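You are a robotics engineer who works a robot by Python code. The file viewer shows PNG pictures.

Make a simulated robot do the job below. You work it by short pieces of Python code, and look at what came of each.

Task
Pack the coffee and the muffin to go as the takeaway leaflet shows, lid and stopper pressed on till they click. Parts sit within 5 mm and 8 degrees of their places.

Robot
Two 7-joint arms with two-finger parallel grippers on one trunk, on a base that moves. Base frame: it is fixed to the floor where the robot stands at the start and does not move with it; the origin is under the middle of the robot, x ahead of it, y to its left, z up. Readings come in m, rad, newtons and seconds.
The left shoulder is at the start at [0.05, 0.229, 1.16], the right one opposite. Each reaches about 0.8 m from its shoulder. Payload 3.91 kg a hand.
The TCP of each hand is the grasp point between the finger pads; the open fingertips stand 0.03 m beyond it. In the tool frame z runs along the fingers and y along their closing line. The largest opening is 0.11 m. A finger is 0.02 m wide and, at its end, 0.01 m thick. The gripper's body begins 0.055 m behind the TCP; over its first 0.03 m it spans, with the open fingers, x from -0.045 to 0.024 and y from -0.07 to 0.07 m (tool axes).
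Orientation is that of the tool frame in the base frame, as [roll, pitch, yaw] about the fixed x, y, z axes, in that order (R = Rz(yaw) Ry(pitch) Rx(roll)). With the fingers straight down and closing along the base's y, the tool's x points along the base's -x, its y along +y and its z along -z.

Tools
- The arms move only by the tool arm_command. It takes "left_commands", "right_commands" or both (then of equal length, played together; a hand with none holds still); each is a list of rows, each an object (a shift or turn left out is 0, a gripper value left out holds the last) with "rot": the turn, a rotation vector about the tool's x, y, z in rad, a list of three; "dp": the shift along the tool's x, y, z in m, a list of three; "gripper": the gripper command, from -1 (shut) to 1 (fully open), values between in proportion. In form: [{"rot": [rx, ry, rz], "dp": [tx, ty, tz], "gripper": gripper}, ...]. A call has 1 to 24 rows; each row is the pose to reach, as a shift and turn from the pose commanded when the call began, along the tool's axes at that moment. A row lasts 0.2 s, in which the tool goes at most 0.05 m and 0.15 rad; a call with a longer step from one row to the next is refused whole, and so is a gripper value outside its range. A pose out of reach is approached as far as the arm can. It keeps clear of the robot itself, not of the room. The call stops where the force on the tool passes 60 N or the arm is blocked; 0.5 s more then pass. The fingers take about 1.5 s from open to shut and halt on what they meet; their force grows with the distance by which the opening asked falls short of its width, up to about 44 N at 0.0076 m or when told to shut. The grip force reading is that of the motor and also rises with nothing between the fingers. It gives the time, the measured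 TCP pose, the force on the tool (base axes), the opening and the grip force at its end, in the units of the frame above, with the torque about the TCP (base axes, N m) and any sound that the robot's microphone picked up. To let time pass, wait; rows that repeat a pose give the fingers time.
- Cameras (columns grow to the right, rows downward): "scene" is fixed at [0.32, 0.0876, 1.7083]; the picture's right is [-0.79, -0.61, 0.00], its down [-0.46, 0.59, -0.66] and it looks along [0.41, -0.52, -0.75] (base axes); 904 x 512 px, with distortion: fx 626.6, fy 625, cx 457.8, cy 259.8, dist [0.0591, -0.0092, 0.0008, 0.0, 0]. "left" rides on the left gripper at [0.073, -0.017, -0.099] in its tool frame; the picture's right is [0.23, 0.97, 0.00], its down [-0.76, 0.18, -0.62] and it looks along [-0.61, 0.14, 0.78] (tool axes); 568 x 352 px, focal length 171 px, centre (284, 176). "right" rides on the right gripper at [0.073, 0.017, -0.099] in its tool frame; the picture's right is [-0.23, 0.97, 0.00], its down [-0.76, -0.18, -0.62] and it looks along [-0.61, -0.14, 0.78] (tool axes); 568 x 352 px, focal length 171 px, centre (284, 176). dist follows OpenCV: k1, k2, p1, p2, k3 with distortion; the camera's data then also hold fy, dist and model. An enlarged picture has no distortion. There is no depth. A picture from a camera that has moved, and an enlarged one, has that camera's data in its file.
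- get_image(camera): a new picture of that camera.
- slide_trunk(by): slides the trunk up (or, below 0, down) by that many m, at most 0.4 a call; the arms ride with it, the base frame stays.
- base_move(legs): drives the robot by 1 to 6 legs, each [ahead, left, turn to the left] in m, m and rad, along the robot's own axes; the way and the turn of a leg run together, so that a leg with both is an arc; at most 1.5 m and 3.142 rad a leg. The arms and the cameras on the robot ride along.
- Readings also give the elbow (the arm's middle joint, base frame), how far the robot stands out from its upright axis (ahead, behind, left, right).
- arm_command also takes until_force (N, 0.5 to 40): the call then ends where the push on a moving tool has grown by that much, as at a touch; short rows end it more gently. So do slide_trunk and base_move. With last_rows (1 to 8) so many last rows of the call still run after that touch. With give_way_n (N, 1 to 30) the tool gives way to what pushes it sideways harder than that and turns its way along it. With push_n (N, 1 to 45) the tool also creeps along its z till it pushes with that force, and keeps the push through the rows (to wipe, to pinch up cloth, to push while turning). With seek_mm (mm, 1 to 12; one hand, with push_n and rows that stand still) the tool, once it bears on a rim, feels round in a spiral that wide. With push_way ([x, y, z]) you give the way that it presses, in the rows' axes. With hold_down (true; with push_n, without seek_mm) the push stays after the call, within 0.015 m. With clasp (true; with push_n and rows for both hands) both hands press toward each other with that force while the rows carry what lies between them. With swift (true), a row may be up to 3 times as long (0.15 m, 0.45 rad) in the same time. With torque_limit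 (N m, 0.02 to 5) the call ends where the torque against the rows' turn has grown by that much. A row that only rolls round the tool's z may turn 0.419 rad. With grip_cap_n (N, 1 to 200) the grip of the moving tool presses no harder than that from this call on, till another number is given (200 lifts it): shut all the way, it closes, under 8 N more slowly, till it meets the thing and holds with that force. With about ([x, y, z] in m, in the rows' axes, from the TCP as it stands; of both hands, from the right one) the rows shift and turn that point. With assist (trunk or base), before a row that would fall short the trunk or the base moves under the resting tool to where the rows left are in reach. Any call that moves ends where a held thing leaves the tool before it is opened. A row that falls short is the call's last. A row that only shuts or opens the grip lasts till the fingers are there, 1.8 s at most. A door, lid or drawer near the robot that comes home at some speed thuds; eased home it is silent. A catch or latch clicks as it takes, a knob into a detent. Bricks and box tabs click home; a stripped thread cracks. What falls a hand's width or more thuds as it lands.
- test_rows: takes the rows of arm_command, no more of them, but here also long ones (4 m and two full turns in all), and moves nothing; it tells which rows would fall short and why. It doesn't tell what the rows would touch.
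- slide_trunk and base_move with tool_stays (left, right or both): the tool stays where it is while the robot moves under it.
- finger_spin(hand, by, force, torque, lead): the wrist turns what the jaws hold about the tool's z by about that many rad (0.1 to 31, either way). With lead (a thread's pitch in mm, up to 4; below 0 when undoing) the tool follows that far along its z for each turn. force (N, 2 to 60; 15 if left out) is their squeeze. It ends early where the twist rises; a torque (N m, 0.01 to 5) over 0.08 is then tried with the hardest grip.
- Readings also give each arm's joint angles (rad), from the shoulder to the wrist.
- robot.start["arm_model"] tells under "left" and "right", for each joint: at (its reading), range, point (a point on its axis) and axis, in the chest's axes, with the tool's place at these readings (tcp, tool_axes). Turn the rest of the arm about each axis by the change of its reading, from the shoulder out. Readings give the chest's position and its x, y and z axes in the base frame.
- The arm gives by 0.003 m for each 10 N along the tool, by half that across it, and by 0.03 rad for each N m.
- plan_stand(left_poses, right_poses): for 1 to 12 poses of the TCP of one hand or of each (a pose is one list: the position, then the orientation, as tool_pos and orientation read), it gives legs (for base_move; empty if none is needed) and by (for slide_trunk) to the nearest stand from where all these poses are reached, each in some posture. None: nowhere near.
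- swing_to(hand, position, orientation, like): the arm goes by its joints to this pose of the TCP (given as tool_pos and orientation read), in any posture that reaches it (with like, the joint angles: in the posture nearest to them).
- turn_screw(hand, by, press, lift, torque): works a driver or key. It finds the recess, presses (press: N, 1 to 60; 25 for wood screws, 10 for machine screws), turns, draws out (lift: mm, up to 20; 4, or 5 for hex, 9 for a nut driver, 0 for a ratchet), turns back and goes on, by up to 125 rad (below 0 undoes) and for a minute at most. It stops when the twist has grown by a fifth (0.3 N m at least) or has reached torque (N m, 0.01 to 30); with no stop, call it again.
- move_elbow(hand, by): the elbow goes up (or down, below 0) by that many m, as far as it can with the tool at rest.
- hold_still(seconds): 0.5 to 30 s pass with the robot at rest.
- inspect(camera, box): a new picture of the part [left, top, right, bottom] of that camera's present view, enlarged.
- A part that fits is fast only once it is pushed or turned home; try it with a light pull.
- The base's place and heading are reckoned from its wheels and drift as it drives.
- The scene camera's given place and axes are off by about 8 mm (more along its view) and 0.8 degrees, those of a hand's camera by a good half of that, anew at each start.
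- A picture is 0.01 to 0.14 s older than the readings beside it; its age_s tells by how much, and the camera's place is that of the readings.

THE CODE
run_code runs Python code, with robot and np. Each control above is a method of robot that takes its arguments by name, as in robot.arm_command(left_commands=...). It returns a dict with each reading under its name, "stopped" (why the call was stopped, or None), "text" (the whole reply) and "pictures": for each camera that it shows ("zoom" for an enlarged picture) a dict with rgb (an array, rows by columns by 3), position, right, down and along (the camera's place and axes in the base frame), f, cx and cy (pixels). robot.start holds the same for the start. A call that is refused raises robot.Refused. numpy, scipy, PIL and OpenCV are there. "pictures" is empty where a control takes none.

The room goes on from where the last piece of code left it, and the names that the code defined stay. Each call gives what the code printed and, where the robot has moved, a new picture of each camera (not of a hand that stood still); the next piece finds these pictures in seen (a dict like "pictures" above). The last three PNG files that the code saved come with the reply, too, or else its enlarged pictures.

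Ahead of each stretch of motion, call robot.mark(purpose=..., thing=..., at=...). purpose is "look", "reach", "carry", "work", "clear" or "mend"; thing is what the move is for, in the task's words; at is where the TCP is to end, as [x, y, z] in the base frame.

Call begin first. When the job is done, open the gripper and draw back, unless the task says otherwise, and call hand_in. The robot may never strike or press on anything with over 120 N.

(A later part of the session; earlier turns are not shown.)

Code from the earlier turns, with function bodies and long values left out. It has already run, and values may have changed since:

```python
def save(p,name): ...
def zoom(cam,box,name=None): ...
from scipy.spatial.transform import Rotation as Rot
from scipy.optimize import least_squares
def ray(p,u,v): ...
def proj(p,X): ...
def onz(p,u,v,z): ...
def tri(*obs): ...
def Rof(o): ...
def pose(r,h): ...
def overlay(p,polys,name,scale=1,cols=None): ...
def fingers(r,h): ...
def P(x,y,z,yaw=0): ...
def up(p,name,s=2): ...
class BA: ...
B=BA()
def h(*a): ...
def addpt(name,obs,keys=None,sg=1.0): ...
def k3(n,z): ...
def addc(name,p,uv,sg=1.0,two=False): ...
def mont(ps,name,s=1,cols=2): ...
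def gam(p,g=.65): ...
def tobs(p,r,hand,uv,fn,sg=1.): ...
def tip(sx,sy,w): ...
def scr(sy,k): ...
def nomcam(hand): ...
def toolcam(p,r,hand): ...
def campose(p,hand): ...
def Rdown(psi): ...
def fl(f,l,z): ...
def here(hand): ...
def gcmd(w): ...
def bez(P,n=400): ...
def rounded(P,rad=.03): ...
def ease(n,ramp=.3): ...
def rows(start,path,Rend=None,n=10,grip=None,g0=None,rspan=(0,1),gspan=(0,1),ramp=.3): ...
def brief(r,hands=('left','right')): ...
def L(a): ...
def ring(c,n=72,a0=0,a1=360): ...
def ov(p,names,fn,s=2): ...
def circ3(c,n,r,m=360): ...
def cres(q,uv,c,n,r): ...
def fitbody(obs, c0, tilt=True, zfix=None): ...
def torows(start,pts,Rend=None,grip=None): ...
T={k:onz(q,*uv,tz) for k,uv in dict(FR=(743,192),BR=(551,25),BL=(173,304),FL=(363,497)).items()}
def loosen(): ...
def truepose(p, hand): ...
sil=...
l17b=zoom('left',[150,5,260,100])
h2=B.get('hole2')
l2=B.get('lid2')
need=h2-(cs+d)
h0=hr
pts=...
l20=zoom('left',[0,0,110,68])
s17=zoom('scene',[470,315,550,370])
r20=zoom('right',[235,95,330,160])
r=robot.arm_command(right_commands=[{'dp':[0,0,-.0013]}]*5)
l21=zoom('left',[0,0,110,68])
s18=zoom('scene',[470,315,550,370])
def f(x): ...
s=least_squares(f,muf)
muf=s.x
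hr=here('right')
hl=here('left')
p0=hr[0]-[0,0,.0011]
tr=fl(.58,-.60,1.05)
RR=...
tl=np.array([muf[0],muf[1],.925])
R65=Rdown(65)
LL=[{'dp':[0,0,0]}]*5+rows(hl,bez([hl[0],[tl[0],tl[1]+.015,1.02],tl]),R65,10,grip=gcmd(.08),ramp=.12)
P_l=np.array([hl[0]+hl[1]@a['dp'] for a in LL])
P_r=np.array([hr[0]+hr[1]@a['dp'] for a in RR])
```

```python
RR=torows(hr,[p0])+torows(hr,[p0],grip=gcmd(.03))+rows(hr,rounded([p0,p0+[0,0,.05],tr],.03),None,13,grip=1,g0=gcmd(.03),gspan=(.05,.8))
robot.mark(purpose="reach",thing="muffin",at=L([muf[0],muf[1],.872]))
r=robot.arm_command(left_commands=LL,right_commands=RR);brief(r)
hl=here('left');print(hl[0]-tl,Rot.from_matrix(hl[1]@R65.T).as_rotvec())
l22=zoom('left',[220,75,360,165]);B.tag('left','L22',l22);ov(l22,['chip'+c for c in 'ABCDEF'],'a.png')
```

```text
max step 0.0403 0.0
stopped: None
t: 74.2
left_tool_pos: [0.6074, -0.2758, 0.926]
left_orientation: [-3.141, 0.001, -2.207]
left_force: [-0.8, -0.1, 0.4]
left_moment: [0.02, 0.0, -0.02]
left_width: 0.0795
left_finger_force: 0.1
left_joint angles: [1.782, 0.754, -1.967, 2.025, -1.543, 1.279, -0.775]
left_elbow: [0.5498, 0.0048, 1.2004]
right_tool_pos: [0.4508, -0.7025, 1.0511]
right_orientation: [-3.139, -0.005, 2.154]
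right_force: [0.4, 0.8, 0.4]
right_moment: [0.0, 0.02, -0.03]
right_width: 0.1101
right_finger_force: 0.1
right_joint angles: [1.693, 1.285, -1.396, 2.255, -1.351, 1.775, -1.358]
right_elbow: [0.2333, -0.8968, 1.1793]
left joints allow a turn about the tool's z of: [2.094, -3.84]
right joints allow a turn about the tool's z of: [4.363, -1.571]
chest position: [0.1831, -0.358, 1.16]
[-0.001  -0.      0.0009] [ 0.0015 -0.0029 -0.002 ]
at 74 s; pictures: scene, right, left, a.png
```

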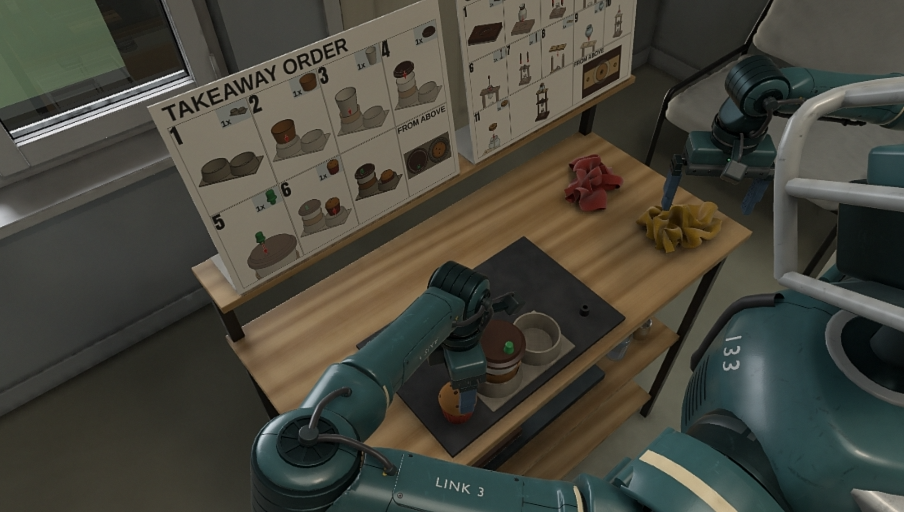

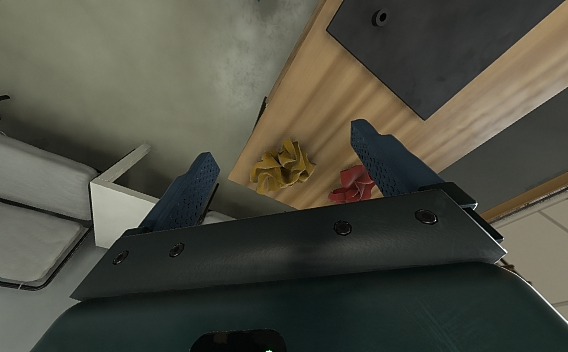

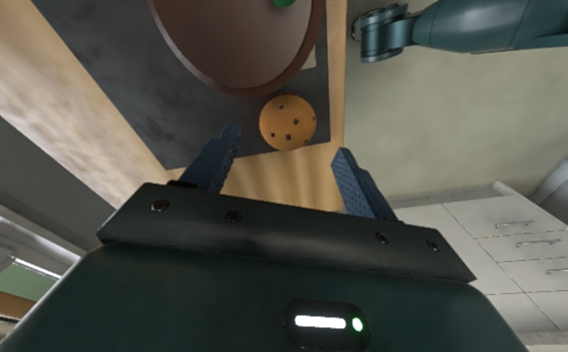

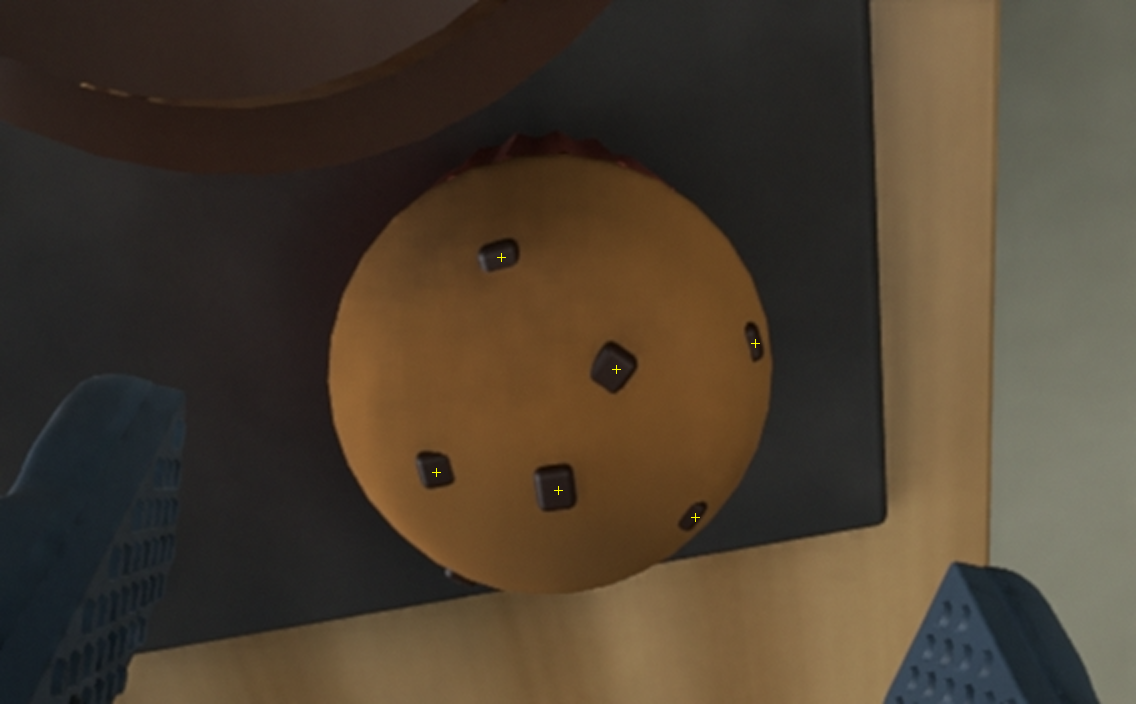

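```python
hl=here('left');tg=np.array([muf[0]-.0003,muf[1]-.0005,.873])
LL=rows(hl,[hl[0],tg],R65,6,grip=gcmd(.07),g0=gcmd(.08),gspan=(.2,1))
LL.append({**LL[-1],'gripper':gcmd(.0553)})
r=robot.arm_command(left_commands=LL,grip_cap_n=10);brief(r,['left'])
hl=here('left');print(hl[0]-tg,Rot.from_matrix(hl[1]@R65.T).as_rotvec())
l23=zoom('left',[205,90,375,205]);B.tag('left','L23',l23);ov(l23,['chip'+c for c in 'ABCDEF'],'a.png')
```

```text
max step 0.0113 0.001
stopped: None
t: 76.7
left_tool_pos: [0.6087, -0.2783, 0.8735]
left_orientation: [3.137, -0.006, -2.209]
left_force: [0.2, 0.5, -0.2]
left_moment: [-0.03, -0.03, 0.05]
left_width: 0.0578
left_finger_force: 9.3
left_joint angles: [1.684, 0.717, -2.033, 1.97, -1.635, 1.18, -0.766]
left_elbow: [0.558, -0.0033, 1.1799]
left joints allow a turn about the tool's z of: [2.094, -3.665]
chest position: [0.1831, -0.3582, 1.1601]
[-0.0001 -0.0012 -0.0004] [-0.0023  0.0075 -0.0008]
at 77 s; pictures: scene, left, a.png
```

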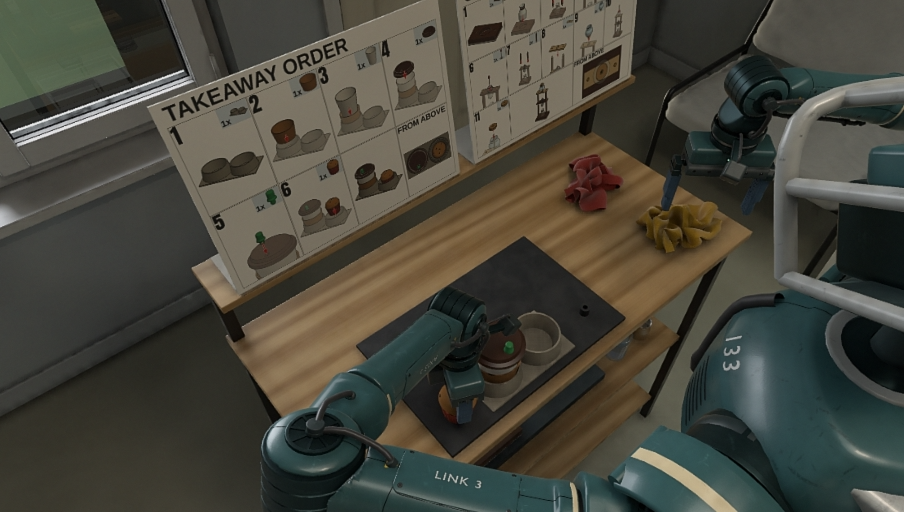

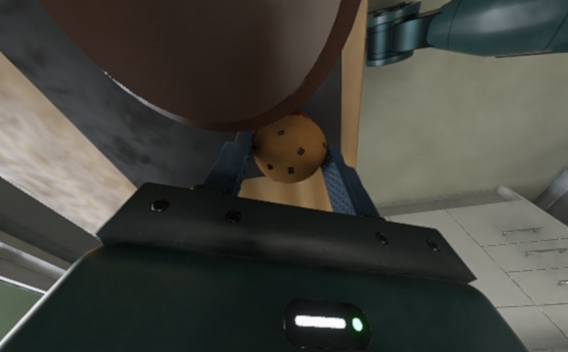

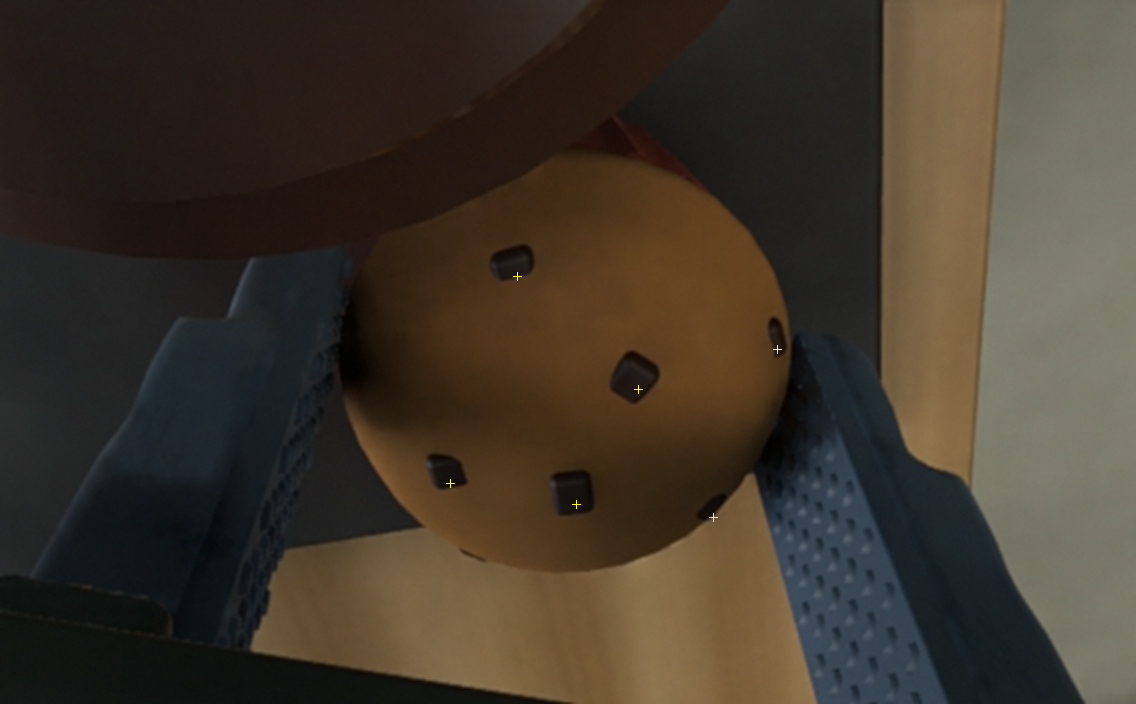

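```python
hl=here('left');pR2=B.get('pR2')
q=B.fix(l23);sh=np.mean([onz(q,*h(*uv),B.get('chip'+n)[2])-B.get('chip'+n) for n,uv in dict(A=(634,377),B=(572,493),C=(512,263),D=(447,471)).items()],axis=0)
mb=np.array([muf[0],muf[1],B.v['matz']])+sh;mb_t=hl[1].T@(mb-hl[0]);print(sh,mb_t)
Rm=Rot.from_euler('z',185,degrees=True).as_matrix()@hl[1];Rm1=Rot.from_euler('z',178,degrees=True).as_matrix()@hl[1]
tg=np.array([pR2[0],pR2[1],.868])-Rm1@mb_t
path=rounded([hl[0],[hl[0][0]+.003,hl[0][1],1.016],[tg[0]+.003,tg[1],1.016],tg],[.05,.05])
LL=rows(hl,path,Rm1,24,ramp=.12)
for a in LL:
    t=hl[0]+hl[1]@a['dp'];R=hl[1]@Rot.from_rotvec(a['rot']).as_matrix()
    pts=[t+R@[x,y,z] for x in(-.012,.012) for y in(-.045,-.029,.029,.045) for z in(.03,0)]+[t+R@[x,y,z] for x in(-.022,.022) for y in(-.052,-.029,.029,.052) for z in(-.025,)]
    b=t+R@mb_t;pts=np.vstack([pts,ring([*b,.023],24),ring([b[0],b[1],b[2]+.042,.03],24)])
    dl=np.hypot(np.maximum(np.linalg.norm(pts[:,:2]-l2[:2],axis=1)-.0436,0),np.maximum(pts[:,2]-.913,0)).min()
    ds=np.hypot(np.maximum(np.linalg.norm(pts[:,:2]-h2[:2],axis=1)-.008,0),np.maximum(pts[:,2]-.928,0)).min()
    print(round(min(dl,ds),3),end=' ')
print(robot.test_rows(left_commands=LL)['text'])
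```

```text
[-0.0002 -0.0017  0.    ] [-0.0005 -0.0004  0.0657]
max step 0.0168 0.142
0.012 0.015 0.015 0.015 0.015 0.022 0.022 0.021 0.027 0.034 0.029 0.023 0.022 0.022 0.022 0.027 0.036 0.031 0.026 0.023 0.025 0.02 0.018 0.018 every row is in reach
at 77 s; pictures: scene
```

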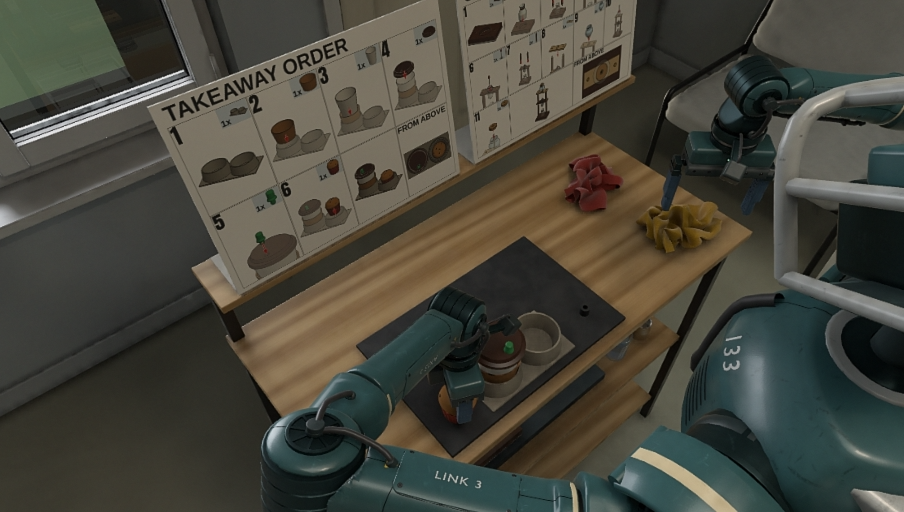

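```python
robot.mark(purpose="carry",thing="muffin",at=L([pR2[0],pR2[1],.877]))
r=robot.arm_command(left_commands=LL);brief(r,['left'])
hl=here('left');print(hl[0]-tg,Rot.from_matrix(hl[1]@Rm1.T).as_rotvec())
l24=zoom('left',[205,70,375,195]);B.tag('left','L24',l24);s19=zoom('scene',[460,280,600,400]);B.tag('scene','S',s19)
b=hl[0]+hl[1]@mb_t
rs=[ring(pR2),ring([b[0],b[1],b[2]+.044,.029]),B.get('uFR')[None],B.get('uBR')[None]]
overlay(B.fix(gam(l24,.75)),rs,'a.png',2);overlay(B.fix(gam(s19,.75)),rs,'b.png',1)
```

```text
stopped: None
t: 81.9
left_tool_pos: [0.5835, -0.4575, 0.9348]
left_orientation: [3.13, -0.011, 0.903]
left_force: [-0.6, 0.9, -0.4]
left_moment: [0.02, -0.01, -0.02]
left_width: 0.0577
left_finger_force: 8.6
left_joint angles: [1.927, 0.105, -2.082, 1.682, -1.246, 1.091, 2.51]
left_elbow: [0.567, -0.1909, 1.2568]
left joints allow a turn about the tool's z of: [5.411, -0.524]
chest position: [0.1844, -0.3579, 1.1588]
[ 0.0006  0.0018 -0.0007] [-0.0005 -0.0066  0.0024]
at 82 s; pictures: scene, left, a.png, b.png
```

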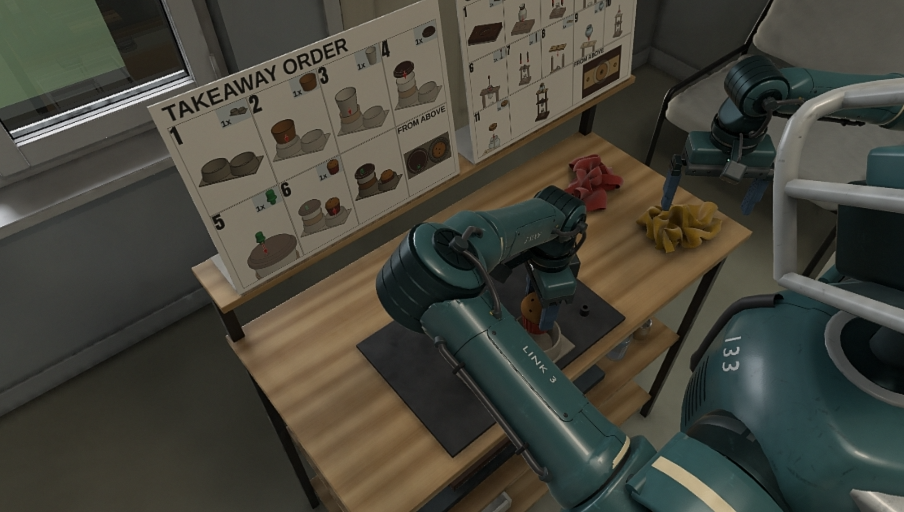

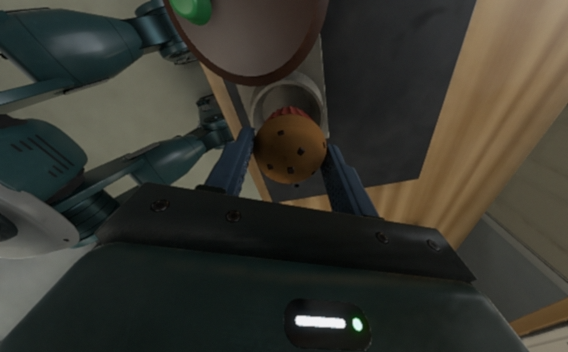

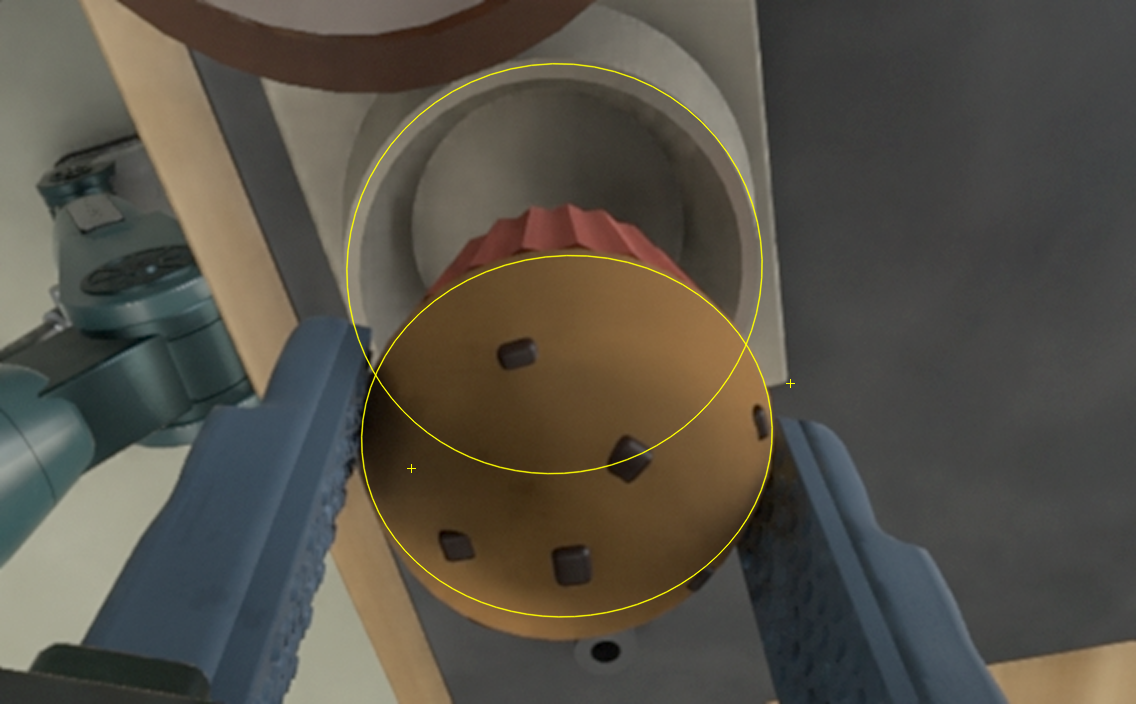

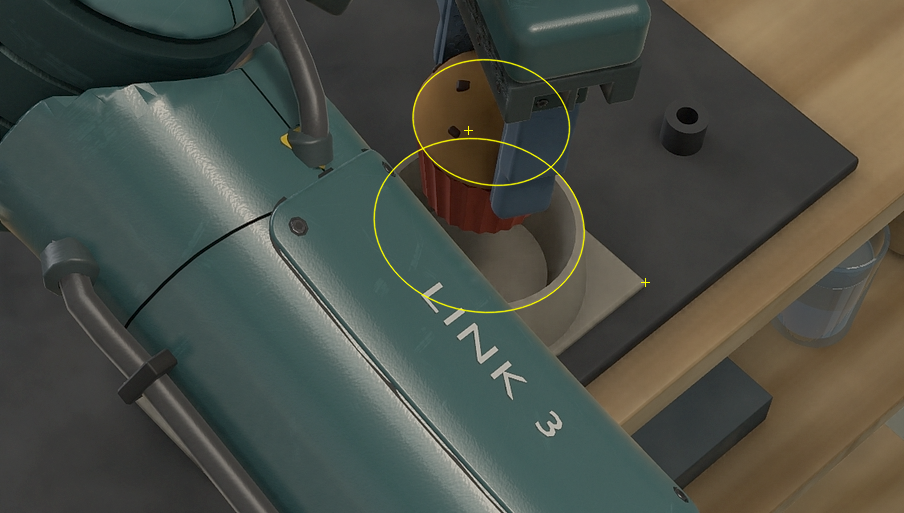

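```python
hl=here('left');end=np.array([pR2[0],pR2[1],.8107])-Rm@mb_t;print(end-hl[0])
rv=Rot.from_matrix(hl[1].T@Rm).as_rotvec();LL=[]
for i,z in enumerate((.048,.039,.030,.021,.013,.007,.004,.002,.0005,-.001,-.0025)):
    a=min(1,(i+1)/4);X=hl[0]+(end-hl[0])*a;X[2]=end[2]+z
    LL.append({'dp':L(hl[1].T@(X-hl[0])),'rot':L(rv*a)})
r=robot.arm_command(left_commands=LL,until_force=2.5);brief(r,['left'])
hl=here('left');b=hl[0]+hl[1]@mb_t;print(b,b[:2]-pR2[:2])
l25=zoom('left',[205,90,375,205]);B.tag('left','L25',l25);s20=zoom('scene',[490,290,600,380]);B.tag('scene','S',s20)
rs=[ring(pR2),ring([pR2[0],pR2[1],.8547,.029])]
overlay(B.fix(gam(l25,.75)),rs,'a.png',2);overlay(B.fix(gam(s20,.75)),rs,'b.png',1)
```

```text
[-0.0006 -0.0018 -0.0566]
stopped: stopped in row 11 (left hand): the force on the tool changed by as much as was asked; the commanded pose now lies on the row's line, as far along as the tool got
t: 85.6
left_tool_pos: [0.5818, -0.4579, 0.8776]
left_orientation: [3.137, -0.001, 1.018]
left_force: [0.2, -0.1, 0.0]
left_moment: [0.0, -0.01, 0.03]
left_width: 0.0577
left_finger_force: 8.9
left_joint angles: [1.826, 0.058, -2.162, 1.639, -1.318, 0.995, 2.646]
left_elbow: [0.5768, -0.2016, 1.2242]
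left joints allow a turn about the tool's z of: [5.585, -0.349]
chest position: [0.1843, -0.3579, 1.1588]
stopped in row 11 (left hand): the force on the tool changed by as much as was asked; the commanded pose now lies on the row's line, as far along as the tool got
[ 0.5825 -0.4574  0.8113] [ 0.0004 -0.0001]
at 86 s; pictures: scene, left, a.png, b.png
```

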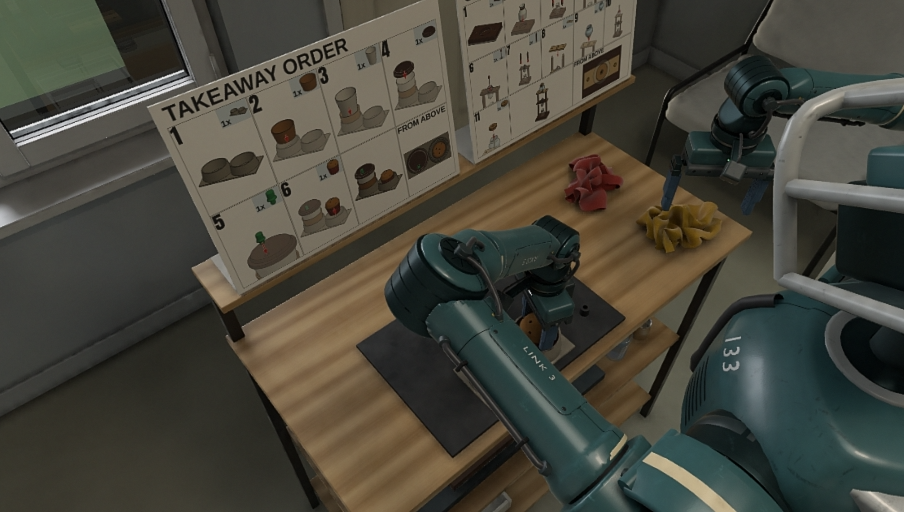

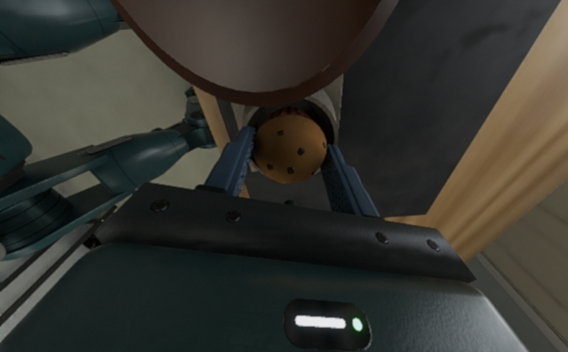

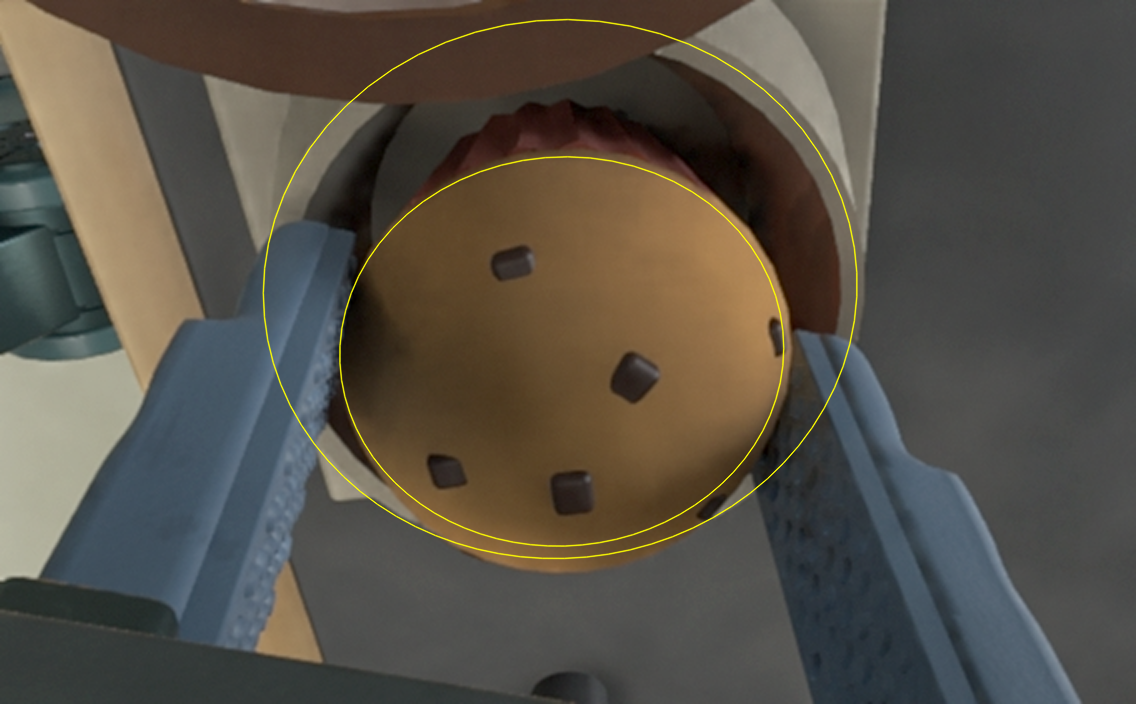

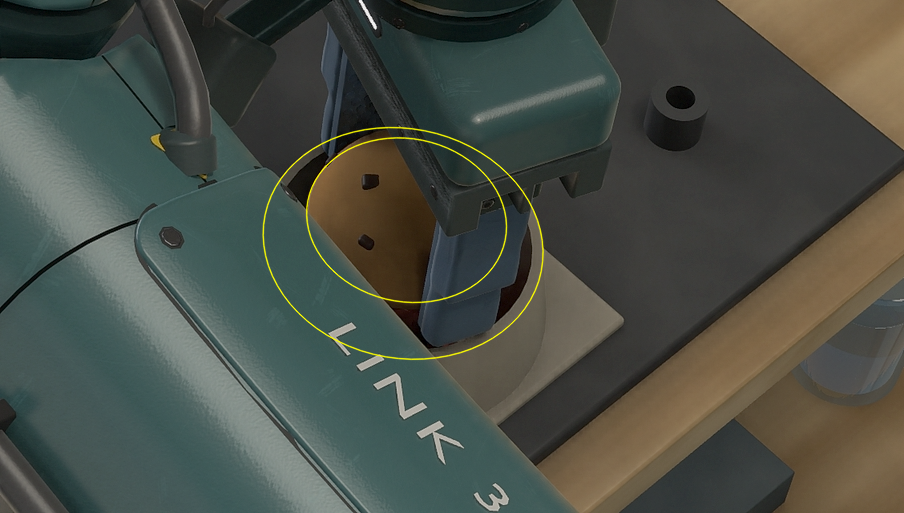

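```python
hl=here('left');tl=fl(.62,.0,1.06)
path=rounded([hl[0],[hl[0][0],hl[0][1],1.03],tl],.05)
LL=[{'gripper':gcmd(.074)}]+rows(hl,path,None,14,grip=1,g0=gcmd(.074),gspan=(.25,.7))
print(robot.test_rows(left_commands=LL)['text'])
robot.mark(purpose="clear",thing="muffin",at=L(tl))
r=robot.arm_command(left_commands=LL,grip_cap_n=200);brief(r)
s21=zoom('scene',[445,300,590,415]);B.tag('scene','S',s21);save(gam(s21,.8),'a.png')
Rz=Rot.from_euler('z',185,degrees=True).as_matrix()
chips=[(Rz@(B.get('chip'+c)-[muf[0],muf[1],B.v['matz']])+[pR2[0],pR2[1],.8107])[None] for c in 'ABCDEF']
overlay(B.fix(gam(s21,.8)),[ring(pR2),ring(l2),ring(B.get('slv3')),ring([*h2,.0077]),(h2+[0,0,.0149])[None]]+chips+[B.get('u'+k)[None] for k in T],'b.png',1)
```

```text
max step 0.0431 0.0
every row is in reach
stopped: None
t: 89.3
left_tool_pos: [0.6063, -0.1261, 1.0619]
left_orientation: [3.14, -0.006, 1.024]
left_force: [-0.2, -0.2, 0.1]
left_moment: [0.01, 0.0, 0.01]
left_width: 0.1091
left_finger_force: 0.1
left_joint angles: [2.386, 1.206, -2.182, 2.091, -1.267, 1.585, 2.023]
left_elbow: [0.427, 0.1179, 1.2416]
right_tool_pos: [0.451, -0.7024, 1.0509]
right_orientation: [-3.137, -0.005, 2.154]
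right_force: [0.1, 0.2, 0.7]
right_moment: [-0.04, 0.01, 0.04]
right_width: 0.1101
right_finger_force: 0.0
right_joint angles: [1.696, 1.283, -1.395, 2.253, -1.347, 1.778, -1.356]
right_elbow: [0.2335, -0.8971, 1.1755]
left joints allow a turn about the tool's z of: [5.061, -1.047]
chest position: [0.1843, -0.3578, 1.1585]
at 89 s; pictures: scene, left, a.png, b.png
```

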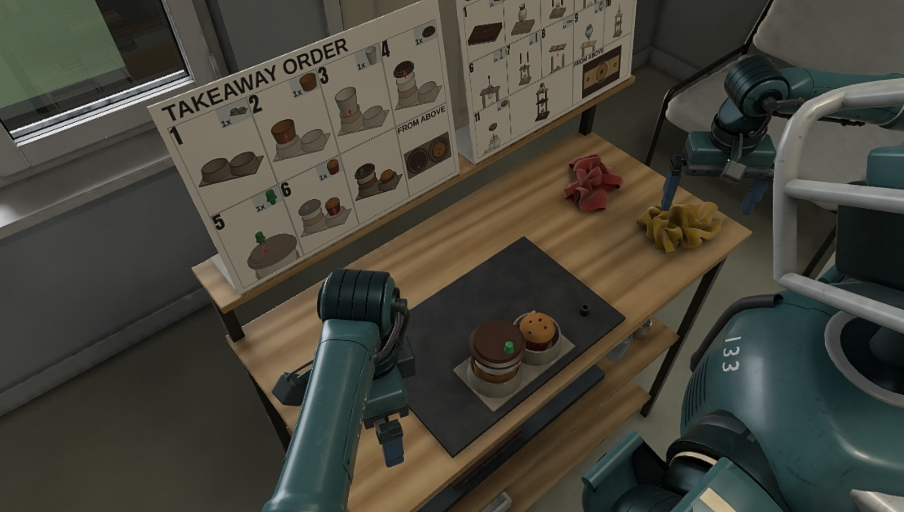

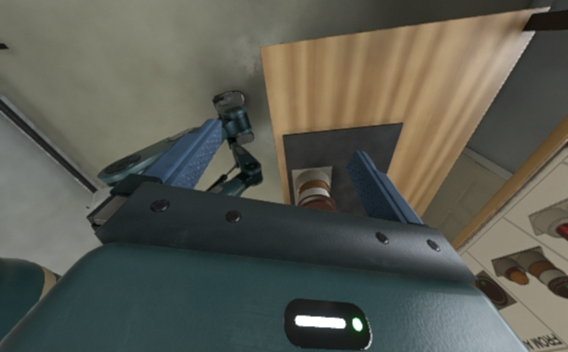

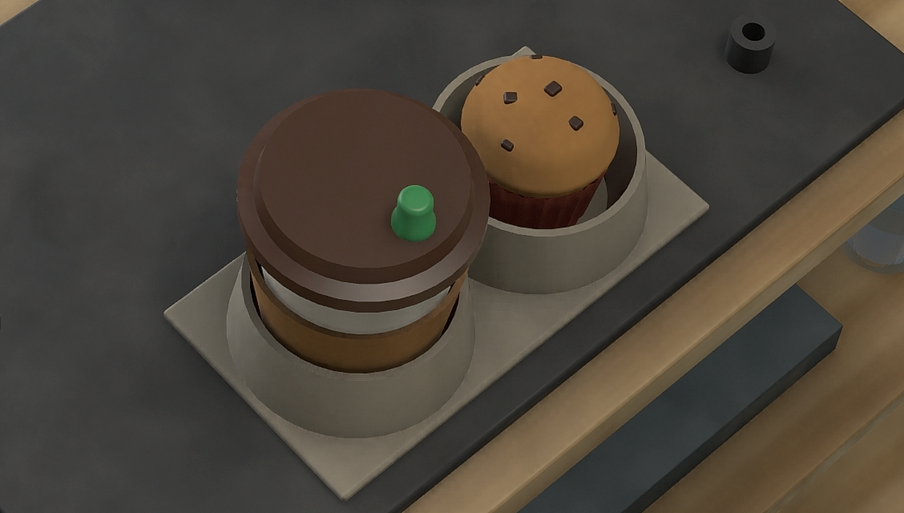

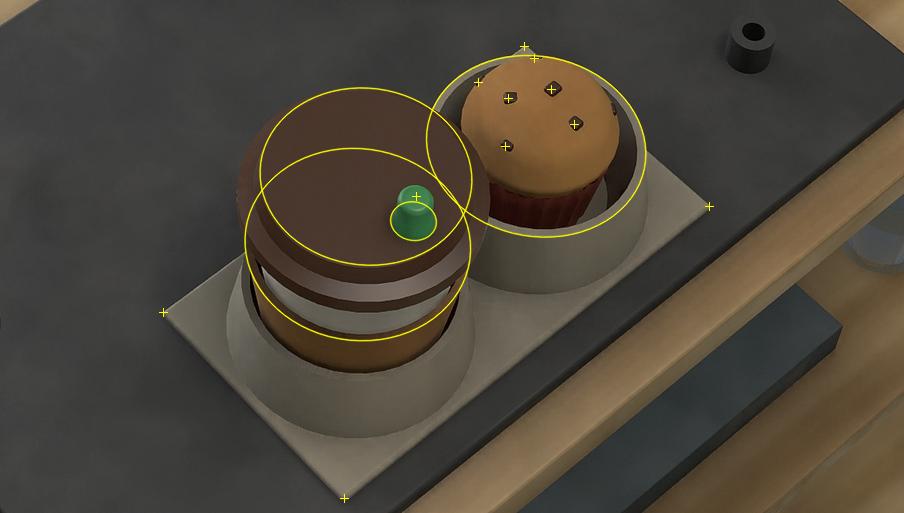

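Request:
hand_in()

```text
Handed in.
```

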